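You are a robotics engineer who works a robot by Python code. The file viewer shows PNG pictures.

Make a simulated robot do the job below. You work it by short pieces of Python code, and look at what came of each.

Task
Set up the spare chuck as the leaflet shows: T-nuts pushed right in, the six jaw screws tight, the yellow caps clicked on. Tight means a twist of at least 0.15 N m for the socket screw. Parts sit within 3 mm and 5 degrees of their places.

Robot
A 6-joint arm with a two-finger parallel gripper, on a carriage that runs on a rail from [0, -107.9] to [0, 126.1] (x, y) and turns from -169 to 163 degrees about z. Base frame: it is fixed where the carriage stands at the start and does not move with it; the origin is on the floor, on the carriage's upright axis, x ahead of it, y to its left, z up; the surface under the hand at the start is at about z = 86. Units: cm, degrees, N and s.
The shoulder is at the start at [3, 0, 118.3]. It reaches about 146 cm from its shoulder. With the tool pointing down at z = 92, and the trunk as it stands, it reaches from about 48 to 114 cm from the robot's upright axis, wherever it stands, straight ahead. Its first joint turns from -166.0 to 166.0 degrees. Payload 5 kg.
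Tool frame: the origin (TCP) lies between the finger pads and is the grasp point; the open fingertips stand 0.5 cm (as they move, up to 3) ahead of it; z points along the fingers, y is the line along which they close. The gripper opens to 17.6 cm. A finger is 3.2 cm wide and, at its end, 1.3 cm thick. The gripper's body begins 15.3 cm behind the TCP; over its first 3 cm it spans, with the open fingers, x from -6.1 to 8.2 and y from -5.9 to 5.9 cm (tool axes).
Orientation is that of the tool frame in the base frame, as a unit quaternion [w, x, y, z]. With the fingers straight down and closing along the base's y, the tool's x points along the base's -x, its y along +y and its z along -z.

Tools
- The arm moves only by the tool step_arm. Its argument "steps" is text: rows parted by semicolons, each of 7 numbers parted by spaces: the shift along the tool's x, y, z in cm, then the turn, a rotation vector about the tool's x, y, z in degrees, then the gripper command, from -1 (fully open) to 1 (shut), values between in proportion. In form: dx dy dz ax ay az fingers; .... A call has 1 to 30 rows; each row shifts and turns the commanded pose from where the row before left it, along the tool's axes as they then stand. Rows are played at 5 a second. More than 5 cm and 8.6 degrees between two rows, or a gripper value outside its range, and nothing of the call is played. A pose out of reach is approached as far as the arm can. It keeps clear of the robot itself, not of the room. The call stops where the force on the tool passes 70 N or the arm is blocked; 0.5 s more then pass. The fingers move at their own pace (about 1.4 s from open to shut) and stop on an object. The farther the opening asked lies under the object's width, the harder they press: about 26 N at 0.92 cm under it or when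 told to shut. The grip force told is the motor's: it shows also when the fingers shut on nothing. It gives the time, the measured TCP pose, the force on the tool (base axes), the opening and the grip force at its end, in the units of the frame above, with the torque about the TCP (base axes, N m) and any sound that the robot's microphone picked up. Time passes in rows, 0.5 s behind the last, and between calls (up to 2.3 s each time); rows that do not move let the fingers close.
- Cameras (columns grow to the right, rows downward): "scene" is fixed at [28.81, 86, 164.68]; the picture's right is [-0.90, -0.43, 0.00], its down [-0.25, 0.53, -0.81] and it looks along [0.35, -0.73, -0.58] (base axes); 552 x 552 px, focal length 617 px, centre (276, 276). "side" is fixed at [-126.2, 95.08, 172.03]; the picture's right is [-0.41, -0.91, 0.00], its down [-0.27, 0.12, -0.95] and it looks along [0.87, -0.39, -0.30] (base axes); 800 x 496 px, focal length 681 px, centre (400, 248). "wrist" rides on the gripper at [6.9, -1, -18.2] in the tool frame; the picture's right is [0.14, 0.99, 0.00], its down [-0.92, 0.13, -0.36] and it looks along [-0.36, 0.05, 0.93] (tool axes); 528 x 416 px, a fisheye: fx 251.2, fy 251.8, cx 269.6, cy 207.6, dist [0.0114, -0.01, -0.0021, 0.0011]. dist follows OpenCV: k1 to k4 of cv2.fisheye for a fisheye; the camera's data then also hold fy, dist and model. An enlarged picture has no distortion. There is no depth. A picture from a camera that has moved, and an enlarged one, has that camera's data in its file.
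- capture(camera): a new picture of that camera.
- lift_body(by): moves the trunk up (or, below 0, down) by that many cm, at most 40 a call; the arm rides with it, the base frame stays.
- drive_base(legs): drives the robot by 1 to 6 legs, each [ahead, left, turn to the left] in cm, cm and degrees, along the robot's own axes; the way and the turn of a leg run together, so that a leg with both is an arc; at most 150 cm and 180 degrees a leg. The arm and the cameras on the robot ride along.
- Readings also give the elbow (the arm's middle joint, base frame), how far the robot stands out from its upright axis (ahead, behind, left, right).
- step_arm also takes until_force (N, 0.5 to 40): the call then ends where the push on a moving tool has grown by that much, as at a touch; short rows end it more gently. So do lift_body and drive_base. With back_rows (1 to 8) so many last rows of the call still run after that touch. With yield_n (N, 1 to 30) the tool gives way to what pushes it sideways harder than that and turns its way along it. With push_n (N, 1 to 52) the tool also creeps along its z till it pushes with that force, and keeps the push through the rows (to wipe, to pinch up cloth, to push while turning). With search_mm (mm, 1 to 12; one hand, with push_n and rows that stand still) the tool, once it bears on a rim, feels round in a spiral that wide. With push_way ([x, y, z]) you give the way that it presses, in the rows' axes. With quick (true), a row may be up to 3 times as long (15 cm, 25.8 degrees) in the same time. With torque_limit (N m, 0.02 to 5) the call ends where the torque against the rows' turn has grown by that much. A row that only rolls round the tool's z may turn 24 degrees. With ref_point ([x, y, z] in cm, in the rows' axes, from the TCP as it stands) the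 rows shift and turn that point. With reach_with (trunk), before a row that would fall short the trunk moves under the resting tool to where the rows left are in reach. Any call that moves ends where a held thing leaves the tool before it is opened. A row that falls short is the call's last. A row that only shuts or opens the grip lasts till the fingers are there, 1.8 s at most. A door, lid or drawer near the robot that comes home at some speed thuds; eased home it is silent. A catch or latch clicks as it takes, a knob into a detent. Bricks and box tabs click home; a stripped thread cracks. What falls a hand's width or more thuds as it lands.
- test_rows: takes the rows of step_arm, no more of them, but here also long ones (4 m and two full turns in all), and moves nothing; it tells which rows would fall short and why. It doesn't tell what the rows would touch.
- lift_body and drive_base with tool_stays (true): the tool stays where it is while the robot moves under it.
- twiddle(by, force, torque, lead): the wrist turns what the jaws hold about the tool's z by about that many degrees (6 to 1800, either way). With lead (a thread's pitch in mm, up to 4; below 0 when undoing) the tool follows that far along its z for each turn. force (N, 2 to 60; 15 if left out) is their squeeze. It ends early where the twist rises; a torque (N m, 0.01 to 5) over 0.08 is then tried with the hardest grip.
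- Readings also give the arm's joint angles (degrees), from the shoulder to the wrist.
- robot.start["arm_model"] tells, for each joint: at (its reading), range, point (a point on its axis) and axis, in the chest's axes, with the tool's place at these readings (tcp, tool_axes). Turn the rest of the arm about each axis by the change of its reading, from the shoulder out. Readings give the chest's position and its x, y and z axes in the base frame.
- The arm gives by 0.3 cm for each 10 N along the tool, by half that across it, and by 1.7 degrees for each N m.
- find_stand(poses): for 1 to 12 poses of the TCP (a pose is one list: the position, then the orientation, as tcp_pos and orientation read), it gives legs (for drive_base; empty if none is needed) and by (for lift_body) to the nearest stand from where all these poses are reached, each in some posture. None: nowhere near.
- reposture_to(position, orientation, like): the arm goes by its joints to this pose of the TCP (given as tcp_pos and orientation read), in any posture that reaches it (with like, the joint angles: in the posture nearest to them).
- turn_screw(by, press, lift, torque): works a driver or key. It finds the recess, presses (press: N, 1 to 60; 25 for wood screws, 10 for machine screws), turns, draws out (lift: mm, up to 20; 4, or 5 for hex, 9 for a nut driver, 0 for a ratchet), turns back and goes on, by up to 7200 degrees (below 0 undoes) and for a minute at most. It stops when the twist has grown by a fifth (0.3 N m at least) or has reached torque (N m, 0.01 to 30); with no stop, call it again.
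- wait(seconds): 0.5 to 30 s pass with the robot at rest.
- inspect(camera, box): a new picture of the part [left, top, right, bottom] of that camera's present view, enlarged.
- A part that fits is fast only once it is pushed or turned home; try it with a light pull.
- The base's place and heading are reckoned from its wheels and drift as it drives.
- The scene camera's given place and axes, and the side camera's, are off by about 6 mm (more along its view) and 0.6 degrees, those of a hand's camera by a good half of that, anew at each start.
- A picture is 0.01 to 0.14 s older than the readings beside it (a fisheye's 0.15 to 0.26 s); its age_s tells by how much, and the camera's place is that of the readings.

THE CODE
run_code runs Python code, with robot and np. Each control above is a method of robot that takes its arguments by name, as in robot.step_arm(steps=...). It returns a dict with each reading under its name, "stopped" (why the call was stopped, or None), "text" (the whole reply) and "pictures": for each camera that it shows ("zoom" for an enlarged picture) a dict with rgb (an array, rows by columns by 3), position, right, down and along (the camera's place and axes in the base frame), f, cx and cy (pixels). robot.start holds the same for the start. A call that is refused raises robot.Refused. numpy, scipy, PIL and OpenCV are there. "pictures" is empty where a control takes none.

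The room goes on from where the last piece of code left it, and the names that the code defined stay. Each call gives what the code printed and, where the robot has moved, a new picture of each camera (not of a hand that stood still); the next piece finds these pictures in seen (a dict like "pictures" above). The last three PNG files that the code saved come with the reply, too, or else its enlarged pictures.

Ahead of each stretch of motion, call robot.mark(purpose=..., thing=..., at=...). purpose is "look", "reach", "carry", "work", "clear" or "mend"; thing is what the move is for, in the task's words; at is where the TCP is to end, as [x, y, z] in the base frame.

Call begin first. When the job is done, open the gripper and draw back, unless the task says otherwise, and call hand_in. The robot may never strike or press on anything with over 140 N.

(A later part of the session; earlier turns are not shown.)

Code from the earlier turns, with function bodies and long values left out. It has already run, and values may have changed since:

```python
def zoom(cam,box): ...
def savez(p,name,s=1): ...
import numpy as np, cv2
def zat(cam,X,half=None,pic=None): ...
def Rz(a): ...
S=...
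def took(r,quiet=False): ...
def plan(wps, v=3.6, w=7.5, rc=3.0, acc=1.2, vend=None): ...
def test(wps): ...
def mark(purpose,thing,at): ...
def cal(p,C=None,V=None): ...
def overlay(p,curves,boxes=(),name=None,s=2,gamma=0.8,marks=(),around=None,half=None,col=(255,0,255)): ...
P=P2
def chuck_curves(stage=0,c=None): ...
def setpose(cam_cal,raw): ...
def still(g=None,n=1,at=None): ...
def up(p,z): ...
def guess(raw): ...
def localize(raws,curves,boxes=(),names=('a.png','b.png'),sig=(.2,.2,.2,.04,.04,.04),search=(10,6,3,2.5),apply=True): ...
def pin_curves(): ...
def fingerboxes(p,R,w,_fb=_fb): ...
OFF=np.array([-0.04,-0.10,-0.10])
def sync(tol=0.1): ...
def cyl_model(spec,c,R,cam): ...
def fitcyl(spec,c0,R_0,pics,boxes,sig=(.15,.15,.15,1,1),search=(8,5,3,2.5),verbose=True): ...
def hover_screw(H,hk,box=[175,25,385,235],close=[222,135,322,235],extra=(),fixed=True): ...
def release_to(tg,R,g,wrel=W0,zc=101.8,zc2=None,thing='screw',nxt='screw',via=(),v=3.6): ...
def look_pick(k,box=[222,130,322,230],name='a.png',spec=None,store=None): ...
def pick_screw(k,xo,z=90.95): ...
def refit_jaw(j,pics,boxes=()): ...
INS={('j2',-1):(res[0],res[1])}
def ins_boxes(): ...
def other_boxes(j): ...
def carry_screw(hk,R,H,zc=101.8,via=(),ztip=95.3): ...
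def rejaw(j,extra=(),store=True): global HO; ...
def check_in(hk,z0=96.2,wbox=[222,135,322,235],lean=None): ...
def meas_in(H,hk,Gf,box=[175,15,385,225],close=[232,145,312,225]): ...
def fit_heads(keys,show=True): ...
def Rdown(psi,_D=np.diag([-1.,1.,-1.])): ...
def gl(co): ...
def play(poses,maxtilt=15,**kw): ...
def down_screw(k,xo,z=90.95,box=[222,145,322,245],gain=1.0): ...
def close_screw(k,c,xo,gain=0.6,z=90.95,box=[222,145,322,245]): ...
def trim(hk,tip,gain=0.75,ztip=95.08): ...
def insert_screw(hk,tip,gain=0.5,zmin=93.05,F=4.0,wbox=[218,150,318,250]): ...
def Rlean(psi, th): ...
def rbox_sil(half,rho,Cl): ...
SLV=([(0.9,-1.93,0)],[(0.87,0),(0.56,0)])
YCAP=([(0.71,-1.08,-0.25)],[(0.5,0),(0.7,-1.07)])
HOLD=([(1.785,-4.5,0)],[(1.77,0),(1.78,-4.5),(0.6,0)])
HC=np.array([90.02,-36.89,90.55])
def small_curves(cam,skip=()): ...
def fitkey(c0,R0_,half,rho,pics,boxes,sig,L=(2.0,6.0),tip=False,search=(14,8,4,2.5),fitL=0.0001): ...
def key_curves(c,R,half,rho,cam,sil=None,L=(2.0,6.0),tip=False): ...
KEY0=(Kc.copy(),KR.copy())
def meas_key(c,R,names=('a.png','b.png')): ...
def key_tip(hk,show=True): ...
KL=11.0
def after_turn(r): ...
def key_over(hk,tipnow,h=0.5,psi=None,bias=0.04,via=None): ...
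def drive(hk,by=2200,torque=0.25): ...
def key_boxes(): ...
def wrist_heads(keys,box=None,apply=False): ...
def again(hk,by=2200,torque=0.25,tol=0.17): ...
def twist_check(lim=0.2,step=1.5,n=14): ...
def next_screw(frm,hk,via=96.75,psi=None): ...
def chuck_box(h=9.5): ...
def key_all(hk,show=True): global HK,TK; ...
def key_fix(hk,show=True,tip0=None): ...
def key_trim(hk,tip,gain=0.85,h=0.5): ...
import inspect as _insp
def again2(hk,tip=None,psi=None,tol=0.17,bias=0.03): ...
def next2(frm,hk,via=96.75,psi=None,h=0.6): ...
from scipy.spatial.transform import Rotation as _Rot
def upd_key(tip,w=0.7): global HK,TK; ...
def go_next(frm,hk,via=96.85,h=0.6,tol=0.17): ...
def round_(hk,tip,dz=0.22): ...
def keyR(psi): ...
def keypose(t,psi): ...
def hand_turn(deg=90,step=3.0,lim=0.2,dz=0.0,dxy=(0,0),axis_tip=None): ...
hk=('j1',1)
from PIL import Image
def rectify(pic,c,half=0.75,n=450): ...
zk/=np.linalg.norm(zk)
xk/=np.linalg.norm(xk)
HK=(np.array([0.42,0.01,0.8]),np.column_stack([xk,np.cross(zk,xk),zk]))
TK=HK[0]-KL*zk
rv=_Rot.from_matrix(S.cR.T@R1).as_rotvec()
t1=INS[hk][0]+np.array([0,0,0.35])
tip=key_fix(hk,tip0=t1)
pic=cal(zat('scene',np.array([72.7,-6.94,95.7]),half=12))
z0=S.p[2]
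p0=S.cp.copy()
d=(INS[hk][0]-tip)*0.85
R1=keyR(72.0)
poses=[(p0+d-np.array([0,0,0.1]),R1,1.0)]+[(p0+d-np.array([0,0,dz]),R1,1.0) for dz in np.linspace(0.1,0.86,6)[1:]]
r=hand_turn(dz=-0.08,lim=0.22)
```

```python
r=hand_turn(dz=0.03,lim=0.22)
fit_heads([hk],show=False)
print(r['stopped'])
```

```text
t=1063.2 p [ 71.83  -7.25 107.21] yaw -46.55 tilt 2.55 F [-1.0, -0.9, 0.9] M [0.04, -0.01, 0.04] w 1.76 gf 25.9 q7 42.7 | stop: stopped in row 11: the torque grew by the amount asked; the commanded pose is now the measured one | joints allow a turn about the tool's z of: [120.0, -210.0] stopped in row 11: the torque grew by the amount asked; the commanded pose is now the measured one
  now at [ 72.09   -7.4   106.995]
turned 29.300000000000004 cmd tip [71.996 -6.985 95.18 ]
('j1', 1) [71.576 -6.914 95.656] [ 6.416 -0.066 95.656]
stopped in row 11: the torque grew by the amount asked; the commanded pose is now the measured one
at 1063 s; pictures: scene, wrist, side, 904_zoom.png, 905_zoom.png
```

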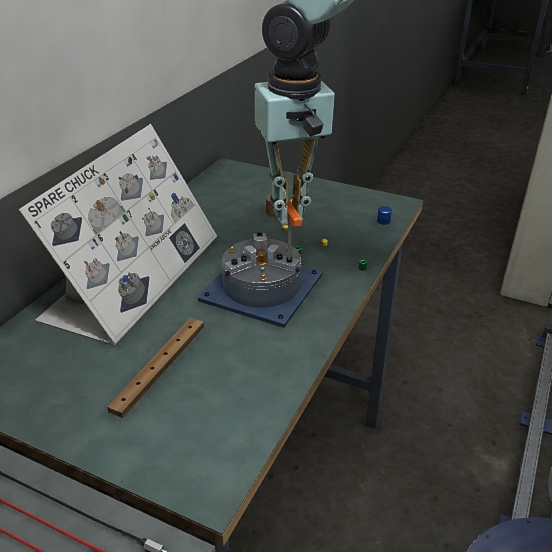

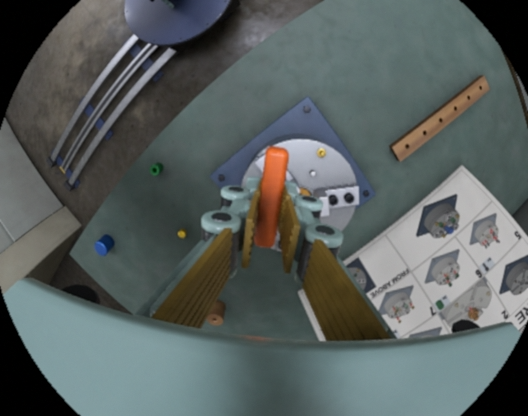

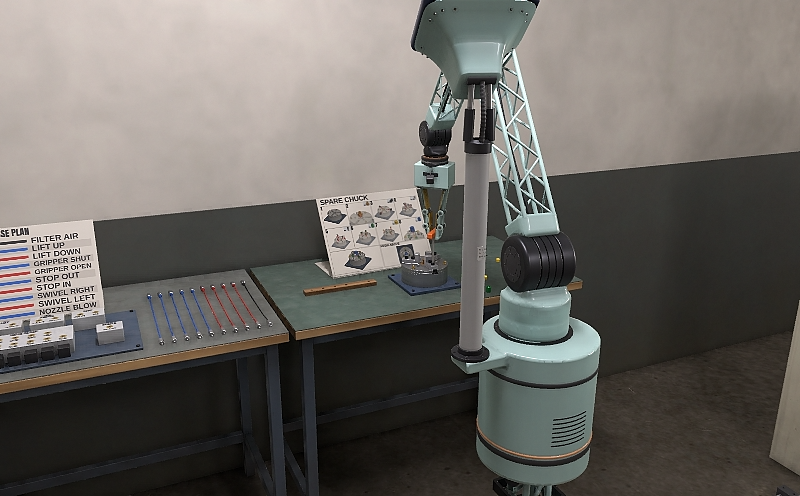

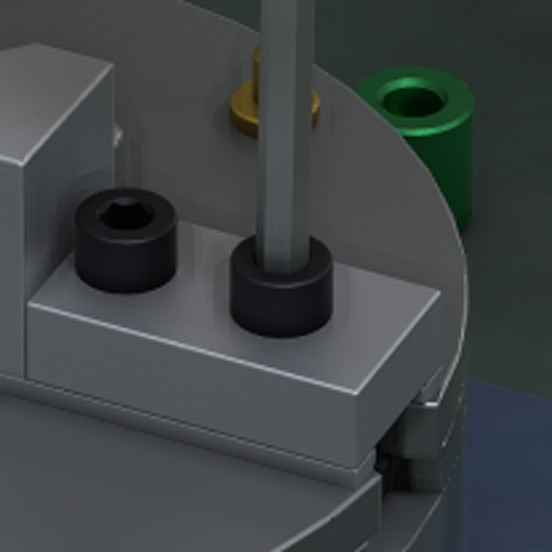

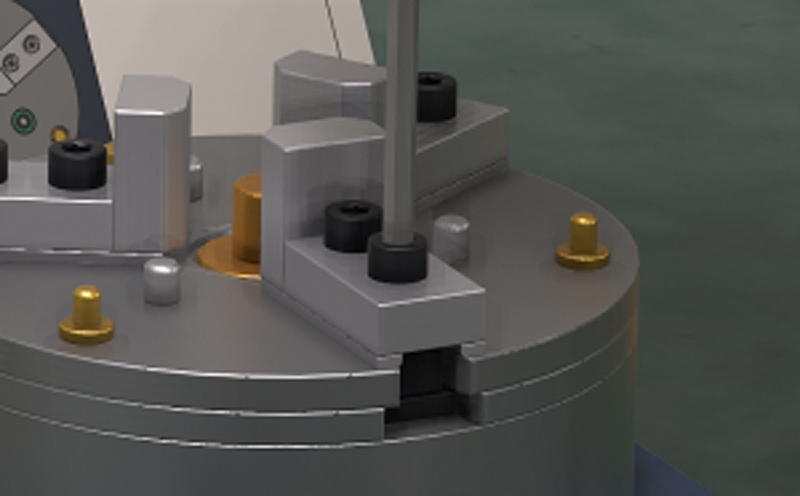

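```python
S.cp=S.p+OFF; S.cR=S.R.copy()
r=twist_check(lim=0.22)
tip=key_fix(hk,show=False,tip0=np.array([71.58,-6.93,95.2]))
print('tip in hand',S.R.T@(tip-(S.p+OFF)),'lean in hand',np.degrees((S.R.T@S.keylean)[:2]))
c,R=meas_key(S.cp+S.cR@HK[0],S.cR@HK[1])
print(KEY0, HC, HOLD, SLV, YCAP)
print({k:np.round(v,2) for k,v in P.items()})
```

```text
t=1064.2 p [ 71.73  -7.04 106.99] yaw -48.31 tilt 2.77 F [0.0, -1.7, -4.4] M [-0.15, -0.08, 0.08] w 1.76 gf 25.5 q7 45.7 | stop: stopped in row 3: the torque grew by the amount asked; the commanded pose is now the measured one | joints allow a turn about the tool's z of: [120.0, -210.0] stopped in row 3: the torque grew by the amount asked; the commanded pose is now the measured one
turned 3.0 moment [-0.15, -0.08, 0.08] stopped in row 3: the torque grew by the amount asked; the commanded pose is now the measured one
fit n=399 inl=0.87 med=0.24px x [ 0.054  0.075 -0.005 -0.533  0.222  0.328 -0.     0.     0.    -0.    -0.   ] sd [0.004 0.005 0.003 0.043 0.039 0.059 0.001 0.001 0.001 0.001 0.   ]
tip [71.597 -6.95  95.195] from handle [71.592 -6.957 95.195] lean [-0.311  0.622] tool lean [-1.831  2.077] tip-head [ 0.021 -0.036 -0.46 ]
tip in hand [ 0.768  0.06  11.671] lean in hand [-2.098  0.168]
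fit n=84 inl=0.87 med=0.27px x [ 0.024 -0.046 -0.01   0.258  0.331  0.151 -0.     0.001 -0.    -0.     0.   ] sd [0.006 0.005 0.019 0.234 0.229 0.043 0.001 0.001 0.001 0.001 0.   ]
key in hand [ 0.37  -0.002  0.813] [ 0.999 -0.003 -0.048] [-0.048 -0.005 -0.999]
(array([ 90.014, -36.916,  96.951]), array([[-0.   , -1.   ,  0.001],
       [ 1.   , -0.   ,  0.001],
       [-0.001,  0.001,  1.   ]])) [ 90.02 -36.89  90.55] ([(1.785, -4.5, 0)], [(1.77, 0), (1.78, -4.5), (0.6, 0)]) ([(0.9, -1.93, 0)], [(0.87, 0), (0.56, 0)]) ([(0.71, -1.08, -0.25)], [(0.5, 0), (0.7, -1.07)])
{'plug top': array([ 83.29, -26.05,  89.17]), 'ycap1': array([ 72.52, -28.79,  87.12]), 'ycap2': array([ 83.67, -30.76,  87.12]), 'ycap3': array([ 87.44, -43.52,  87.12]), 'g1': array([ 61.03, -23.17,  87.97]), 'g2': array([ 76.39, -21.86,  87.97]), 'g3': array([ 83.56, -34.49,  87.97]), 'blue': array([ 63.14, -45.08,  89.49]), 'holder': array([ 89.99, -36.87,  90.57]), 'bore': array([77.97, -6.96, 93.35]), 'pinA': array([75.94, -3.45, 94.19]), 'pinB': array([ 75.98, -10.53,  94.19]), 'pinC': array([82.1 , -6.98, 94.19]), 'nipA': array([74.49, -0.91, 94.43]), 'nipB': array([ 74.51, -13.05,  94.42]), 'nipC': array([84.98, -6.96, 94.43]), 'bolt1': array([69.5 ,  1.52, 87.51]), 'bolt2': array([ 69.52, -15.47,  87.51]), 'bolt3': array([86.47,  1.53, 87.5 ]), 't1h1': array([78.54,  9.27, 87.82]), 't1h2': array([76.98, 10.82, 87.82]), 't2h1': array([62.82, 24.33, 87.82]), 't2h2': array([60.98, 25.54, 87.83]), 't3h1': array([68.  , 31.76, 87.82]), 't3h2': array([66.48, 33.36, 87.82]), 'j1h_out': array([69.63, 17.1 , 87.5 ]), 'j1h_in': array([70.57, 15.12, 87.5 ]), 'j2h_out': array([69.89, 25.82, 87.5 ]), 'j2h_in': array([68.82, 23.9 , 87.5 ]), 'j3h_out': array([77.94, 20.49, 87.5 ]), 'j3h_in': array([78.12, 22.68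, 87.5 ]), 'rack1': array([83.97, 12.02, 87.42]), 'rack2': array([83.96, 16.22, 87.42]), 'rack4': array([83.94, 24.62, 87.42]), 'rack5': array([83.93, 28.81, 87.42]), 'rack6': array([83.93, 33.01, 87.42]), 's_rack': array([83.96, 20.38, 89.16]), 's_a': array([88.63, 17.25, 89.18]), 's_b': array([91.82, 29.17, 89.18]), 's_c': array([99.53, 26.59, 89.18]), 's_d': array([90.84, -3.11, 89.18]), 's_lie': array([81.67, 38.4 , 86.74])}
at 1064 s; pictures: scene, wrist, side, a.png
```

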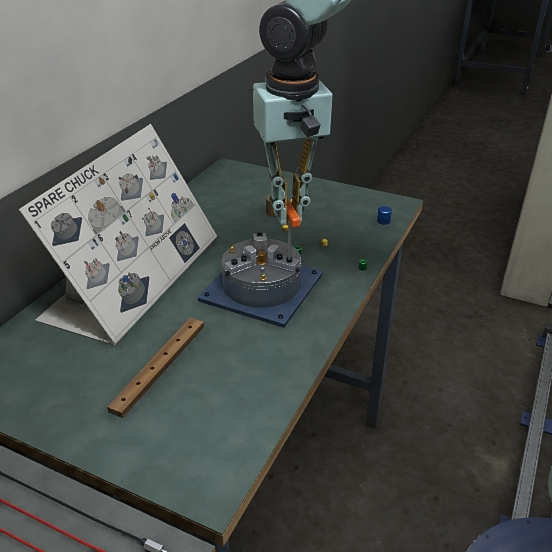

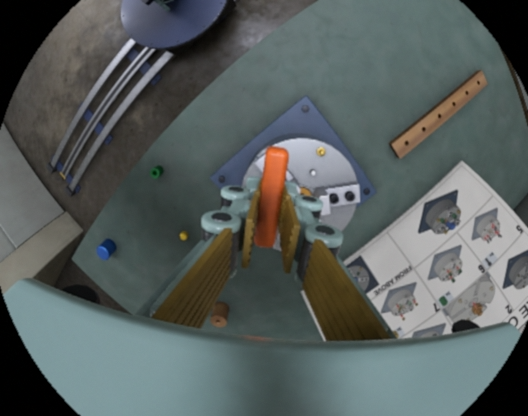

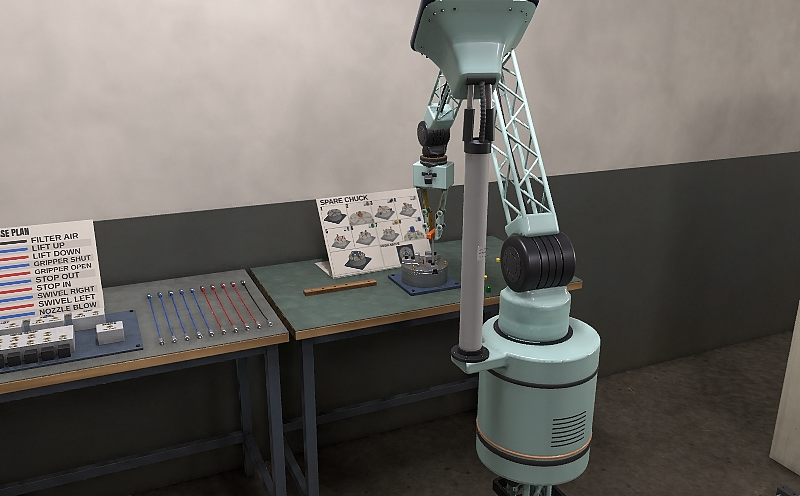

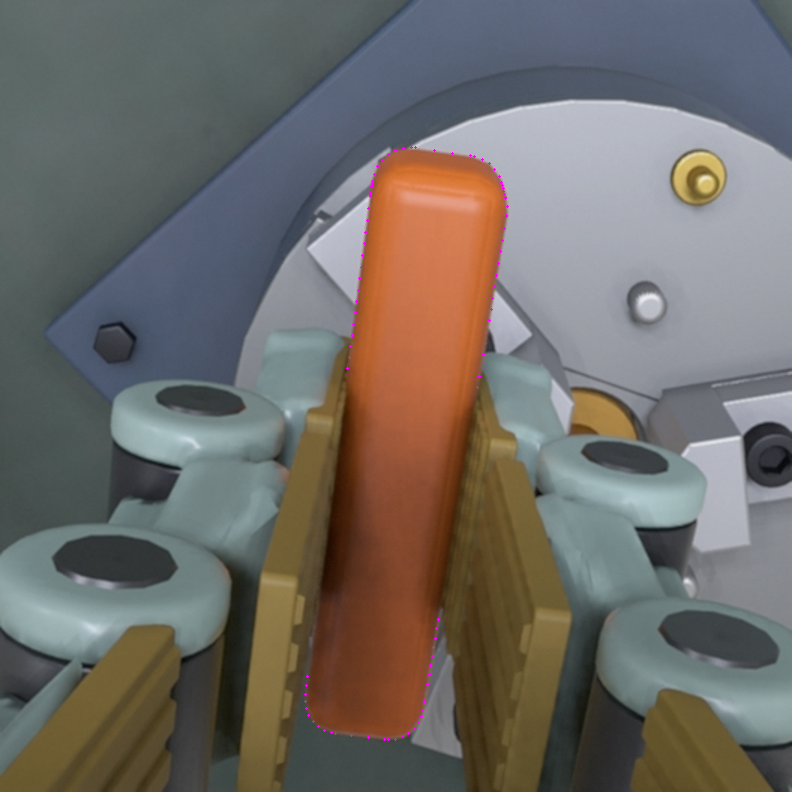

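```python
zk=np.array([-np.radians(2.35),-np.radians(0.1),-1.0]); zk/=np.linalg.norm(zk)
xk=np.array([1.0,0,0]); xk-=zk*(xk@zk); xk/=np.linalg.norm(xk)
HK=(np.array([0.37,0.0,0.78]),np.column_stack([xk,np.cross(zk,xk),zk])); TK=HK[0]-KL*zk; print(TK)
INS[hk]=(np.array([71.58,-6.93,95.66]),np.eye(3))
S.cR=S.R.copy(); S.cp=S.p+OFF
t0=S.cp+S.cR@TK; print(t0)
Ra=Rz(2.0)@S.cR; first=[(t0-Ra@TK,Ra,1.0)]
R1=keyR(-90); tg=HC+np.array([0,0,1.0])-R1@TK
mark('carry','key',tg)
keep=(S.cp.copy(),S.cR.copy()); S.cp,S.cR=first[0][0].copy(),Ra
poses=plan([(S.cp+np.array([0,0,2.6]),None,None),(up(tg[:2],tg[2]+4.0),R1,None),(tg,R1,None)],rc=1.2)
S.cp,S.cR=keep
poses=first+poses
print([tuple((q[0]+q[1]@TK).round(1).tolist()) for q in poses])
print(test([(tg,R1)]))
```

```text
[ 0.821  0.019 11.771]
[71.535 -6.942 95.093]
[(71.5, -6.9, 95.1), (71.5, -6.9, 95.9), (71.7, -7.2, 97.4), (73.2, -9.6, 97.5), (74.9, -12.5, 97.3), (76.7, -15.3, 97.1), (78.5, -18.2, 96.9), (80.2, -21.1, 96.7), (82.0, -23.9, 96.5), (83.8, -26.8, 96.3), (85.6, -29.7, 96.1), (87.3, -32.5, 95.9), (89.1, -35.4, 95.7), (90.0, -36.9, 94.3), (90.0, -36.9, 92.3), (90.0, -36.9, 91.5)]
every row is in reach
at 1064 s; pictures: scene, wrist, side
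```

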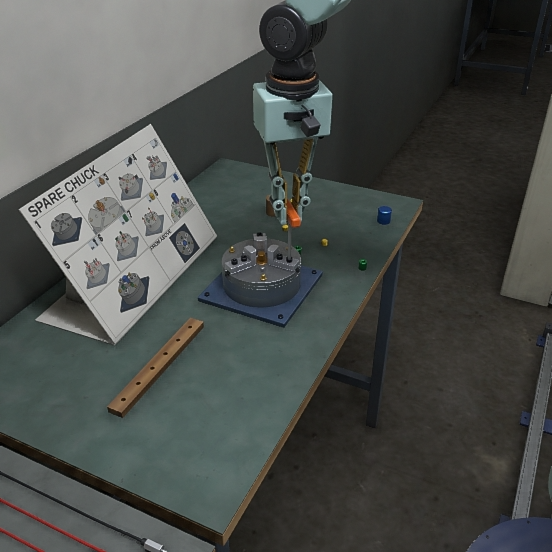

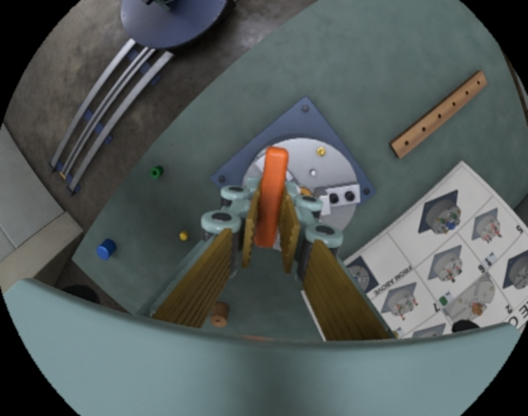

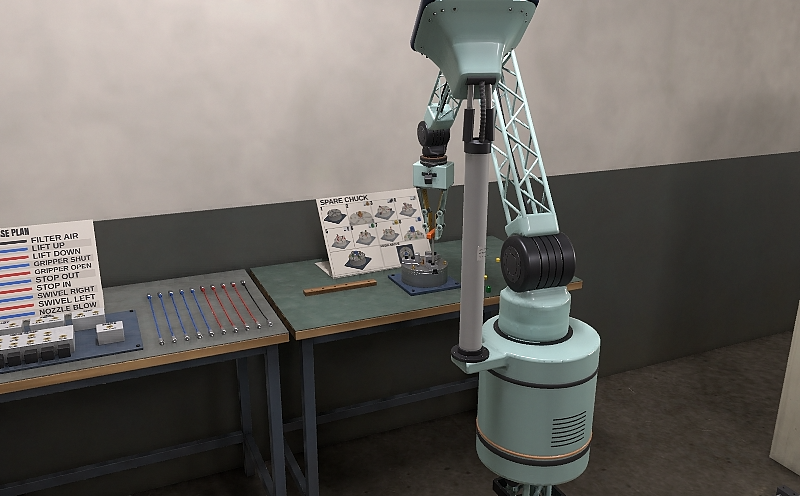

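```python
r=play(poses+still(n=3,at=poses[-1])); sync()
print(S.cp+S.cR@TK)
savez(zat('scene',HC+np.array([0,0,1.5]),half=20),'b.png',1.5)
savez(zoom('wrist',[150,60,390,300]),'a.png',1.5)
savez(zat('side',HC+np.array([0,0,6.5]),half=50),'c.png',1)
```

```text
t=1068.0 p [ 89.98 -37.31 103.41] yaw -90.16 tilt 2.03 F [0.4, -0.2, -1.5] M [0.0, 0.01, -0.01] w 1.76 gf 26.1 q7 68.9 | stop: None | mean force: [0.27, 0.07, -0.56] joints allow a turn about the tool's z of: [100.0, -240.0]
[ 90.026 -36.956  91.552]
at 1068 s; pictures: scene, wrist, side, b.png, a.png, c.png
```

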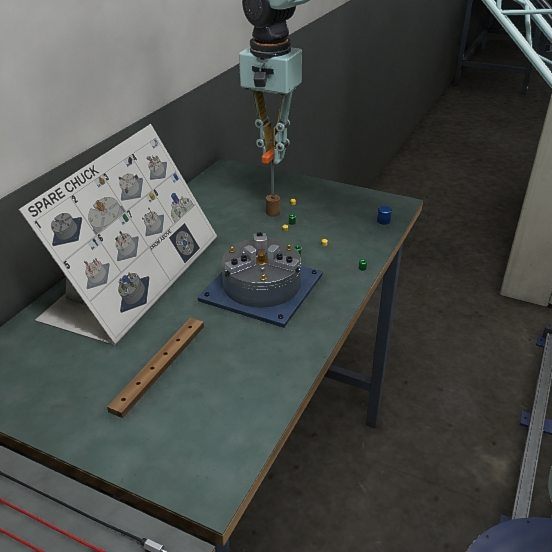

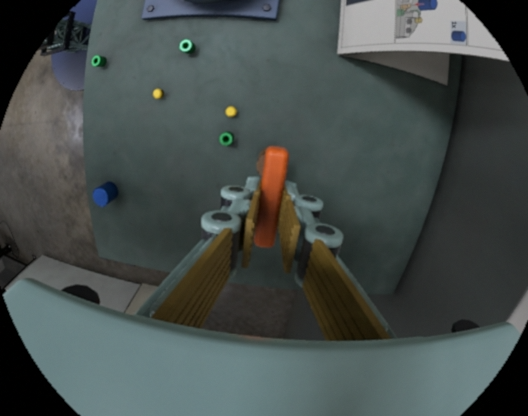

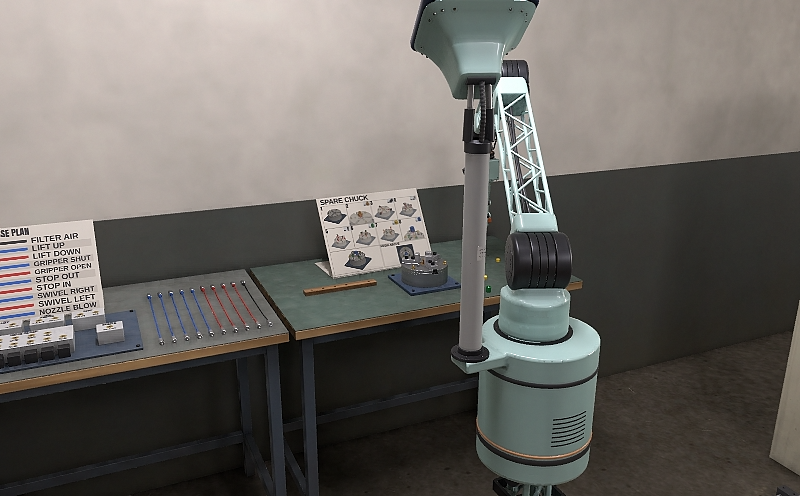

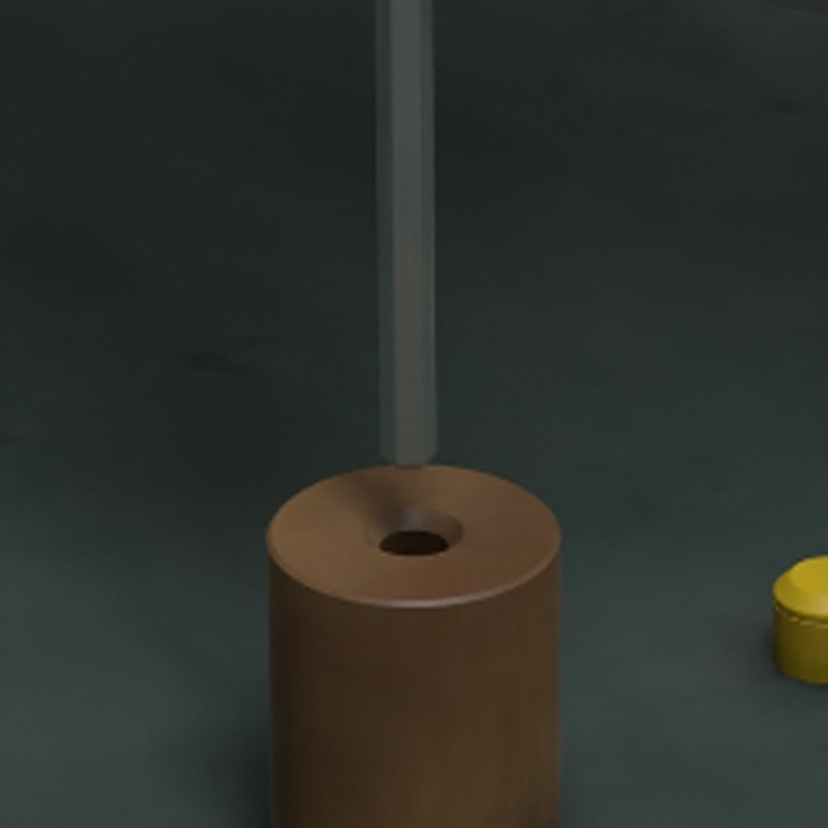

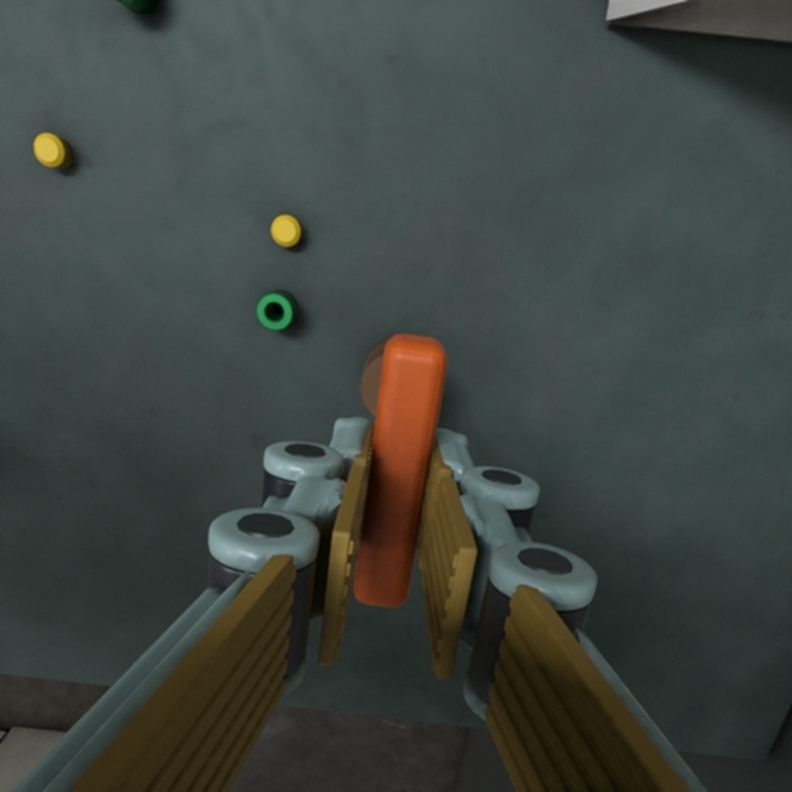

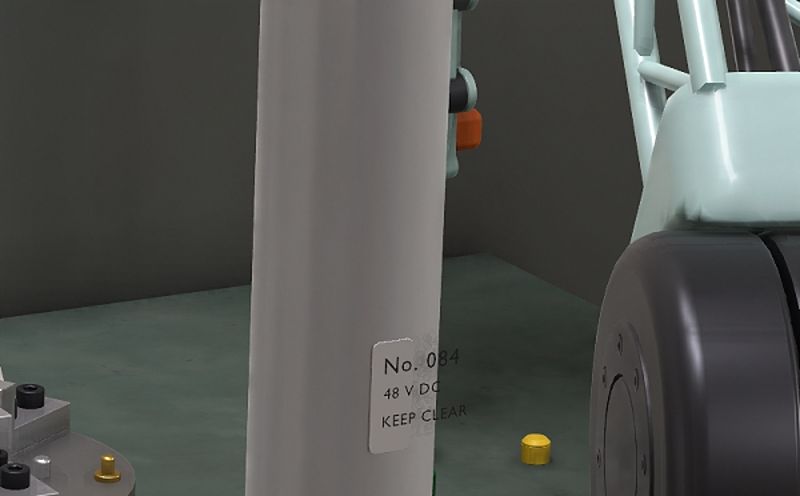

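```python
w1=zoom('wrist',[140,20,340,220]); g0=guess(w1)
cur,bx=small_curves(g0['position'])
out=localize([w1],cur,key_boxes(),names=('a.png',),search=(12,6,3,2.5))
c,R=meas_key(S.cp+S.cR@HK[0],S.cR@HK[1],names=('c.png',))
print('tip by wrist',S.cp+S.cR@TK, c-KL*R[:,2])
t0=S.cp+S.cR@TK
ps=cal(zat('scene',HC+np.array([0,0,1.5]),half=24))
rh=fitcyl(HOLD,HC,np.eye(3),[ps],[],sig=(.1,.1,.001,.01,.01),search=(6,4,2.5),verbose=False); print('holder',rh[0])
rt=fitcyl(([(0.33,0.05,5.0)],[(0.31,0.0)]),t0,S.cR@HK[1],[ps],[],sig=(.15,.15,.1,.5,.5),search=(10,5,3,2.5),verbose=False); print('tip',rt[0],'tip-holder',rt[0]-rh[0])
overlay(ps,rh[2][0][1]+rt[2][0][1],[],name='b.png',s=1.5)
```

```text
fit n=394 inl=0.64 med=0.48px x [ 0.017  0.281  0.047  0.021 -0.038 -0.01 ] sd [0.023 0.025 0.019 0.039 0.038 0.023]
pose [ 90.038 -37.079 103.391] was [ 90.021 -37.36  103.345] off to reading [ 0.058  0.231 -0.019] yaw -90.13 tilt [-0.14  -1.968]
fit n=80 inl=0.91 med=0.18px x [-0.005 -0.002 -0.038  0.407  0.276 -0.009 -0.     0.    -0.     0.     0.   ] sd [0.002 0.006 0.021 0.252 0.227 0.039 0.001 0.001 0.001 0.001 0.   ]
key in hand [ 0.369 -0.005  0.818] [ 0.999  0.    -0.048] [-0.048  0.003 -0.999]
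tip by wrist [ 90.03  -36.663  91.599] [ 89.972 -36.587  91.562]
holder [ 89.916 -36.721  90.55 ]
tip [ 89.943 -36.636  91.611] tip-holder [0.027 0.085 1.061]
at 1068 s; pictures: a.png, c.png, b.png
```

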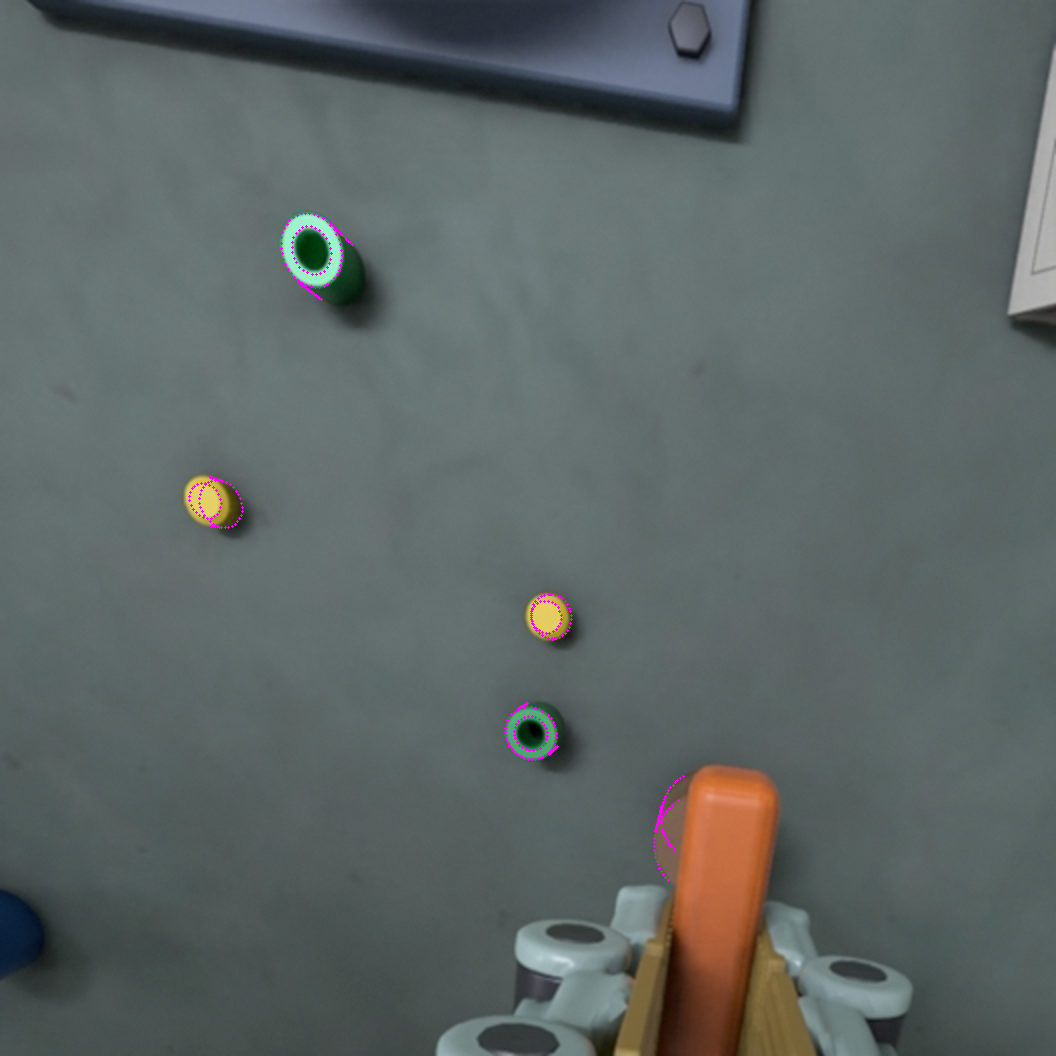

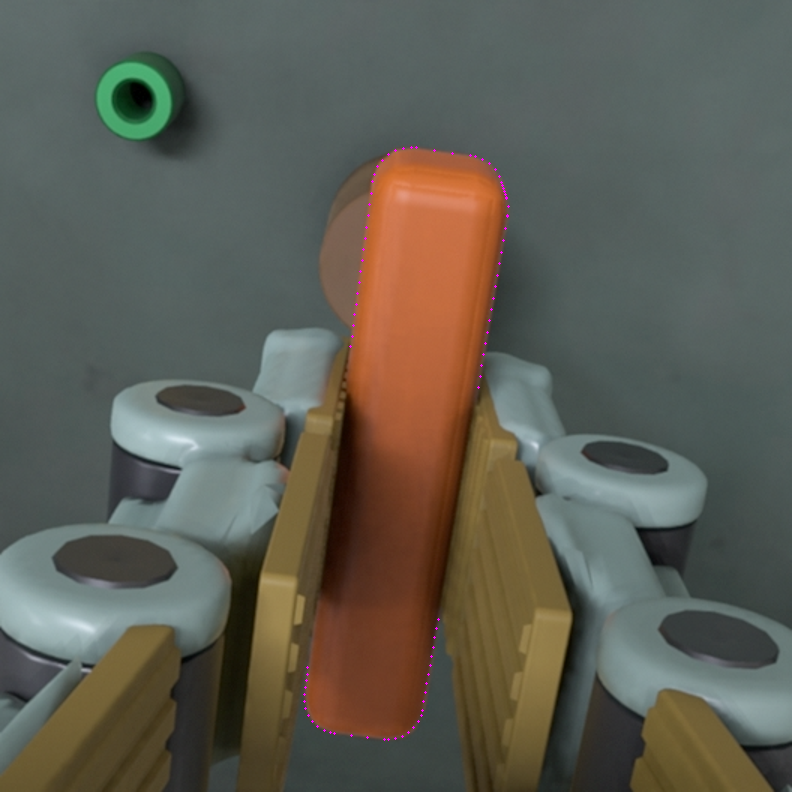

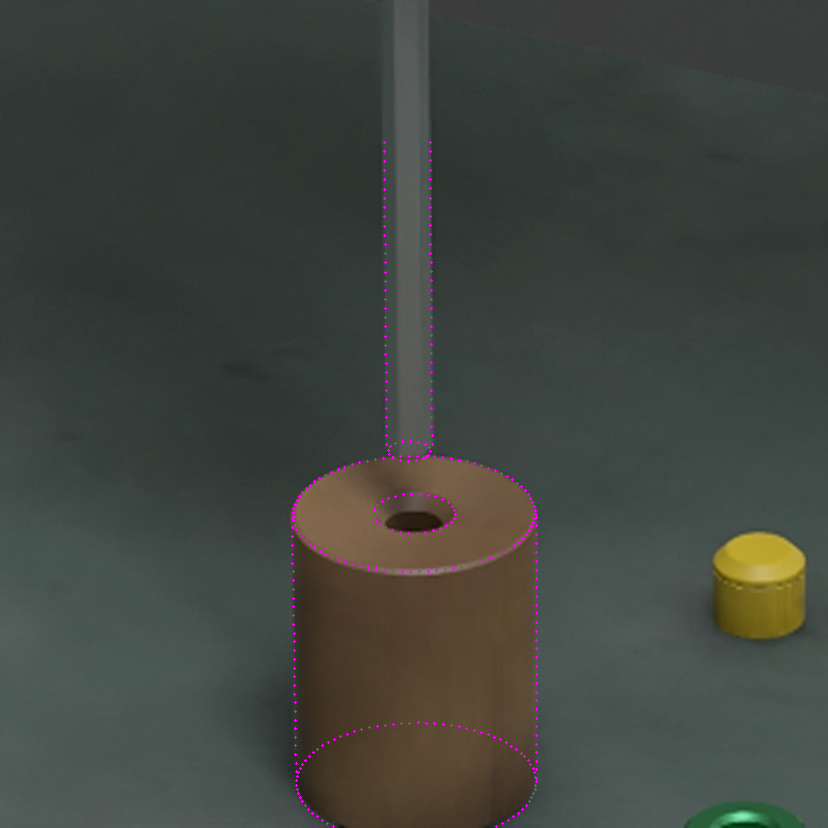

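```python
p0=S.cp.copy(); z0=S.p[2]; d=np.array([-0.02,-0.15,0])
dz=[0.4,0.8,1.2,1.6,2.1,2.6,3.1,3.6,4.1,4.6,5.0,5.3,5.55,5.75]
poses=[(p0+d-np.array([0,0,z]),S.cR,1.0) for z in dz]
mark('carry','key',poses[-1][0])
r=play(poses+poses[-1:],until_force=3.5); sync()
print('down',z0-S.p[2],'tip z',91.59-(z0-S.p[2]))
savez(zat('scene',HC+np.array([0,0,3]),half=40),'b.png',1.5)
```

```text
t=1071.6 p [ 89.97 -37.45  97.9 ] yaw -90.16 tilt 1.78 F [0.8, 0.0, 0.1] M [0.05, -0.02, 0.02] w 1.76 gf 25.1 q7 68.9 | stop: stopped in row 15: the force on the tool changed by as much as was asked; the commanded pose now lies on the row's line, as far along as the tool got | joints allow a turn about the tool's z of: [100.0, -240.0] stopped in row 15: the force on the tool changed by as much as was asked; the commanded pose now lies on the row's line, as far along as the tool got
  now at [ 90.018 -37.229  97.881]
down 5.509999999999991 tip z 86.08000000000001
at 1072 s; pictures: scene, wrist, side, b.png
```

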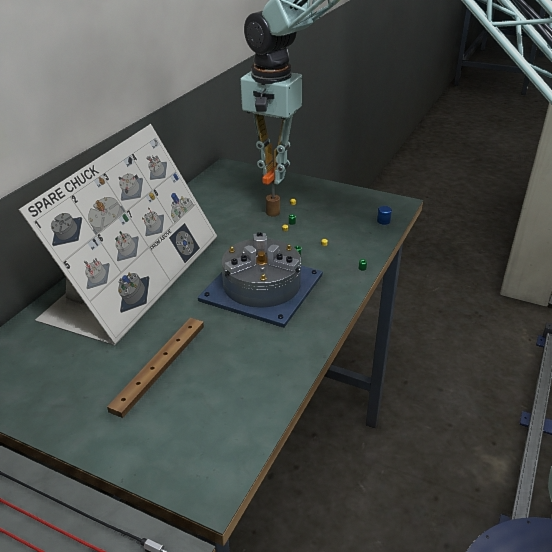

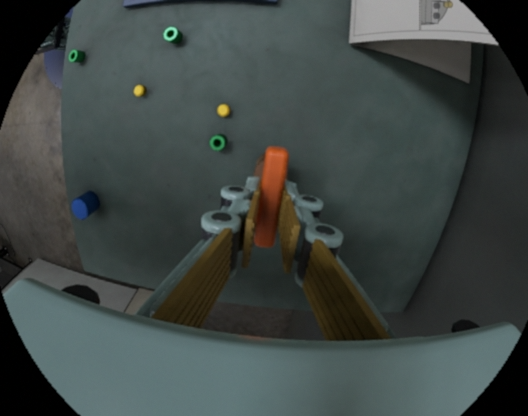

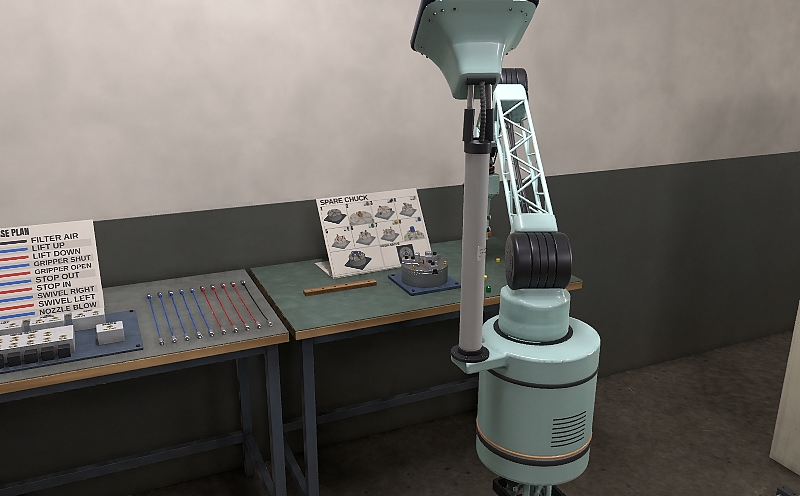

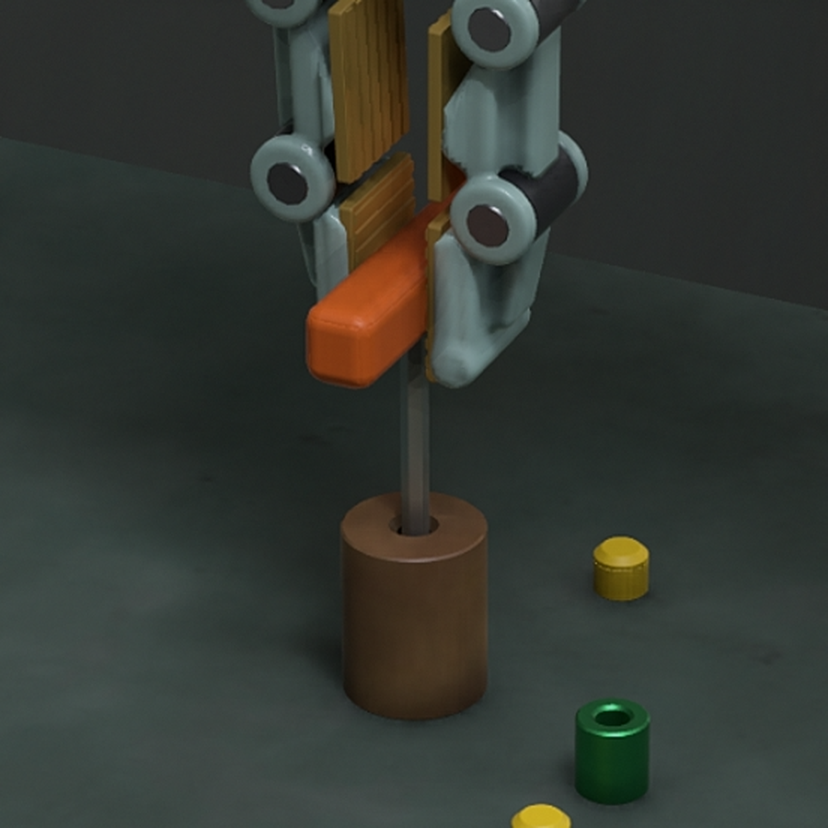

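```python
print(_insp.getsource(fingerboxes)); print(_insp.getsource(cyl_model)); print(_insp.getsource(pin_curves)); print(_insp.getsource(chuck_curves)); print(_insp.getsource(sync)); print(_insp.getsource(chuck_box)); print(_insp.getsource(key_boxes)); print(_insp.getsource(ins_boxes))
savez(zoom('side',[376,190,432,250]),'a.png',1.5)
savez(zoom('scene',[130,180,210,260]),'b.png',1.8)
savez(zoom('scene',[95,215,175,315]),'c.png',1.8)
```

```text
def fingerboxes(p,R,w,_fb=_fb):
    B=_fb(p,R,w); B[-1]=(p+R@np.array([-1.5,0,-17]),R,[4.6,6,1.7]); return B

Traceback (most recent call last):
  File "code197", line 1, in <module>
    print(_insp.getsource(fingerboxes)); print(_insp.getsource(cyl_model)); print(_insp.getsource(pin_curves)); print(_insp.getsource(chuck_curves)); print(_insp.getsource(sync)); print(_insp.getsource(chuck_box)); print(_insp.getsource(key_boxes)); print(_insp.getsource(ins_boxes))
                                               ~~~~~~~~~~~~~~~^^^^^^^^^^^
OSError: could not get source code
at 1072 s; pictures: none, as the robot has not moved
```

```python
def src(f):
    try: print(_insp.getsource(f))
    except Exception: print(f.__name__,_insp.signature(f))
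for b in fingerboxes(np.zeros(3),np.eye(3),3.0): print(np.round(b[0],2),np.round(b[2],2))
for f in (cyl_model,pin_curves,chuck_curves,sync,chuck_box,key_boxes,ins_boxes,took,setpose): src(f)
savez(zoom('side',[376,190,432,250]),'a.png',1.5)
savez(zoom('scene',[130,180,210,260]),'b.png',1.8)
savez(zoom('scene',[95,215,175,315]),'c.png',1.8)
```

```text
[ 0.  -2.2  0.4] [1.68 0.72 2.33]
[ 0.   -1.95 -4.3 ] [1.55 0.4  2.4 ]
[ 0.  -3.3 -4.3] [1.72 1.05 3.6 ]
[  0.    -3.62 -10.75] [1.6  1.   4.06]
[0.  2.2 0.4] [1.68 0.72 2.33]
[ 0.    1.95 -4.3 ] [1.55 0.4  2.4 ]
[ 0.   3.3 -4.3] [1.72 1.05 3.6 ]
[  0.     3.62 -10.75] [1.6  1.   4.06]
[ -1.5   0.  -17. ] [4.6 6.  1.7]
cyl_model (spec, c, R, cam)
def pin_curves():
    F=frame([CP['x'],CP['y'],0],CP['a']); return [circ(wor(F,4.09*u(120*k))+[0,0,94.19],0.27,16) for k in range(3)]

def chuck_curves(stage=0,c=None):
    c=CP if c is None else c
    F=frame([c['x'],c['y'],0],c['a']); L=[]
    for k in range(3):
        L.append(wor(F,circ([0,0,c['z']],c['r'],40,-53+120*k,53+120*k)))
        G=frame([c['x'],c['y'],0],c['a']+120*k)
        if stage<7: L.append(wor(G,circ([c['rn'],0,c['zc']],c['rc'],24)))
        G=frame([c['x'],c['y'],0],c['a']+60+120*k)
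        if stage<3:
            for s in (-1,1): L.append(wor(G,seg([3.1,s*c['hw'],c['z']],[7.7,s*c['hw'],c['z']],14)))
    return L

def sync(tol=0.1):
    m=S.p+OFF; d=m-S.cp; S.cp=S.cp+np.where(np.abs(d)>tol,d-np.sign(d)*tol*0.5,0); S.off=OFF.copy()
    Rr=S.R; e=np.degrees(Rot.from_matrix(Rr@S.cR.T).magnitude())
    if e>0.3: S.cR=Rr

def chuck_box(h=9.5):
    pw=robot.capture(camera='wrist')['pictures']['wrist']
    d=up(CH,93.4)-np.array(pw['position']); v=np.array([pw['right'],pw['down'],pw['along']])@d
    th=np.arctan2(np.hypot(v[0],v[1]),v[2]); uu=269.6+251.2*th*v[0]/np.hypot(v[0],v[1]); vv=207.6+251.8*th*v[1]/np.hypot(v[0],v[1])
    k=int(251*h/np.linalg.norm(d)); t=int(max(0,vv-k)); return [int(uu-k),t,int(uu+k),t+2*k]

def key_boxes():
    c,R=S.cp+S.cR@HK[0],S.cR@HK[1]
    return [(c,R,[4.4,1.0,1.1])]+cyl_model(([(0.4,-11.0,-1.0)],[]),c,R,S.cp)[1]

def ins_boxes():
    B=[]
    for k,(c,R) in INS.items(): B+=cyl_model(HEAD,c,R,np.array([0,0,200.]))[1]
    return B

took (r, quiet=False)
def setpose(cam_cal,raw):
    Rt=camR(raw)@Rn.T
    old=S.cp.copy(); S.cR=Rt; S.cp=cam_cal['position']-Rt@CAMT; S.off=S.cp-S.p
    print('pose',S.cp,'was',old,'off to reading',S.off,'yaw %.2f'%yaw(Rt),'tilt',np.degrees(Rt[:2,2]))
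at 1072 s; pictures: a.png, b.png, c.png
```

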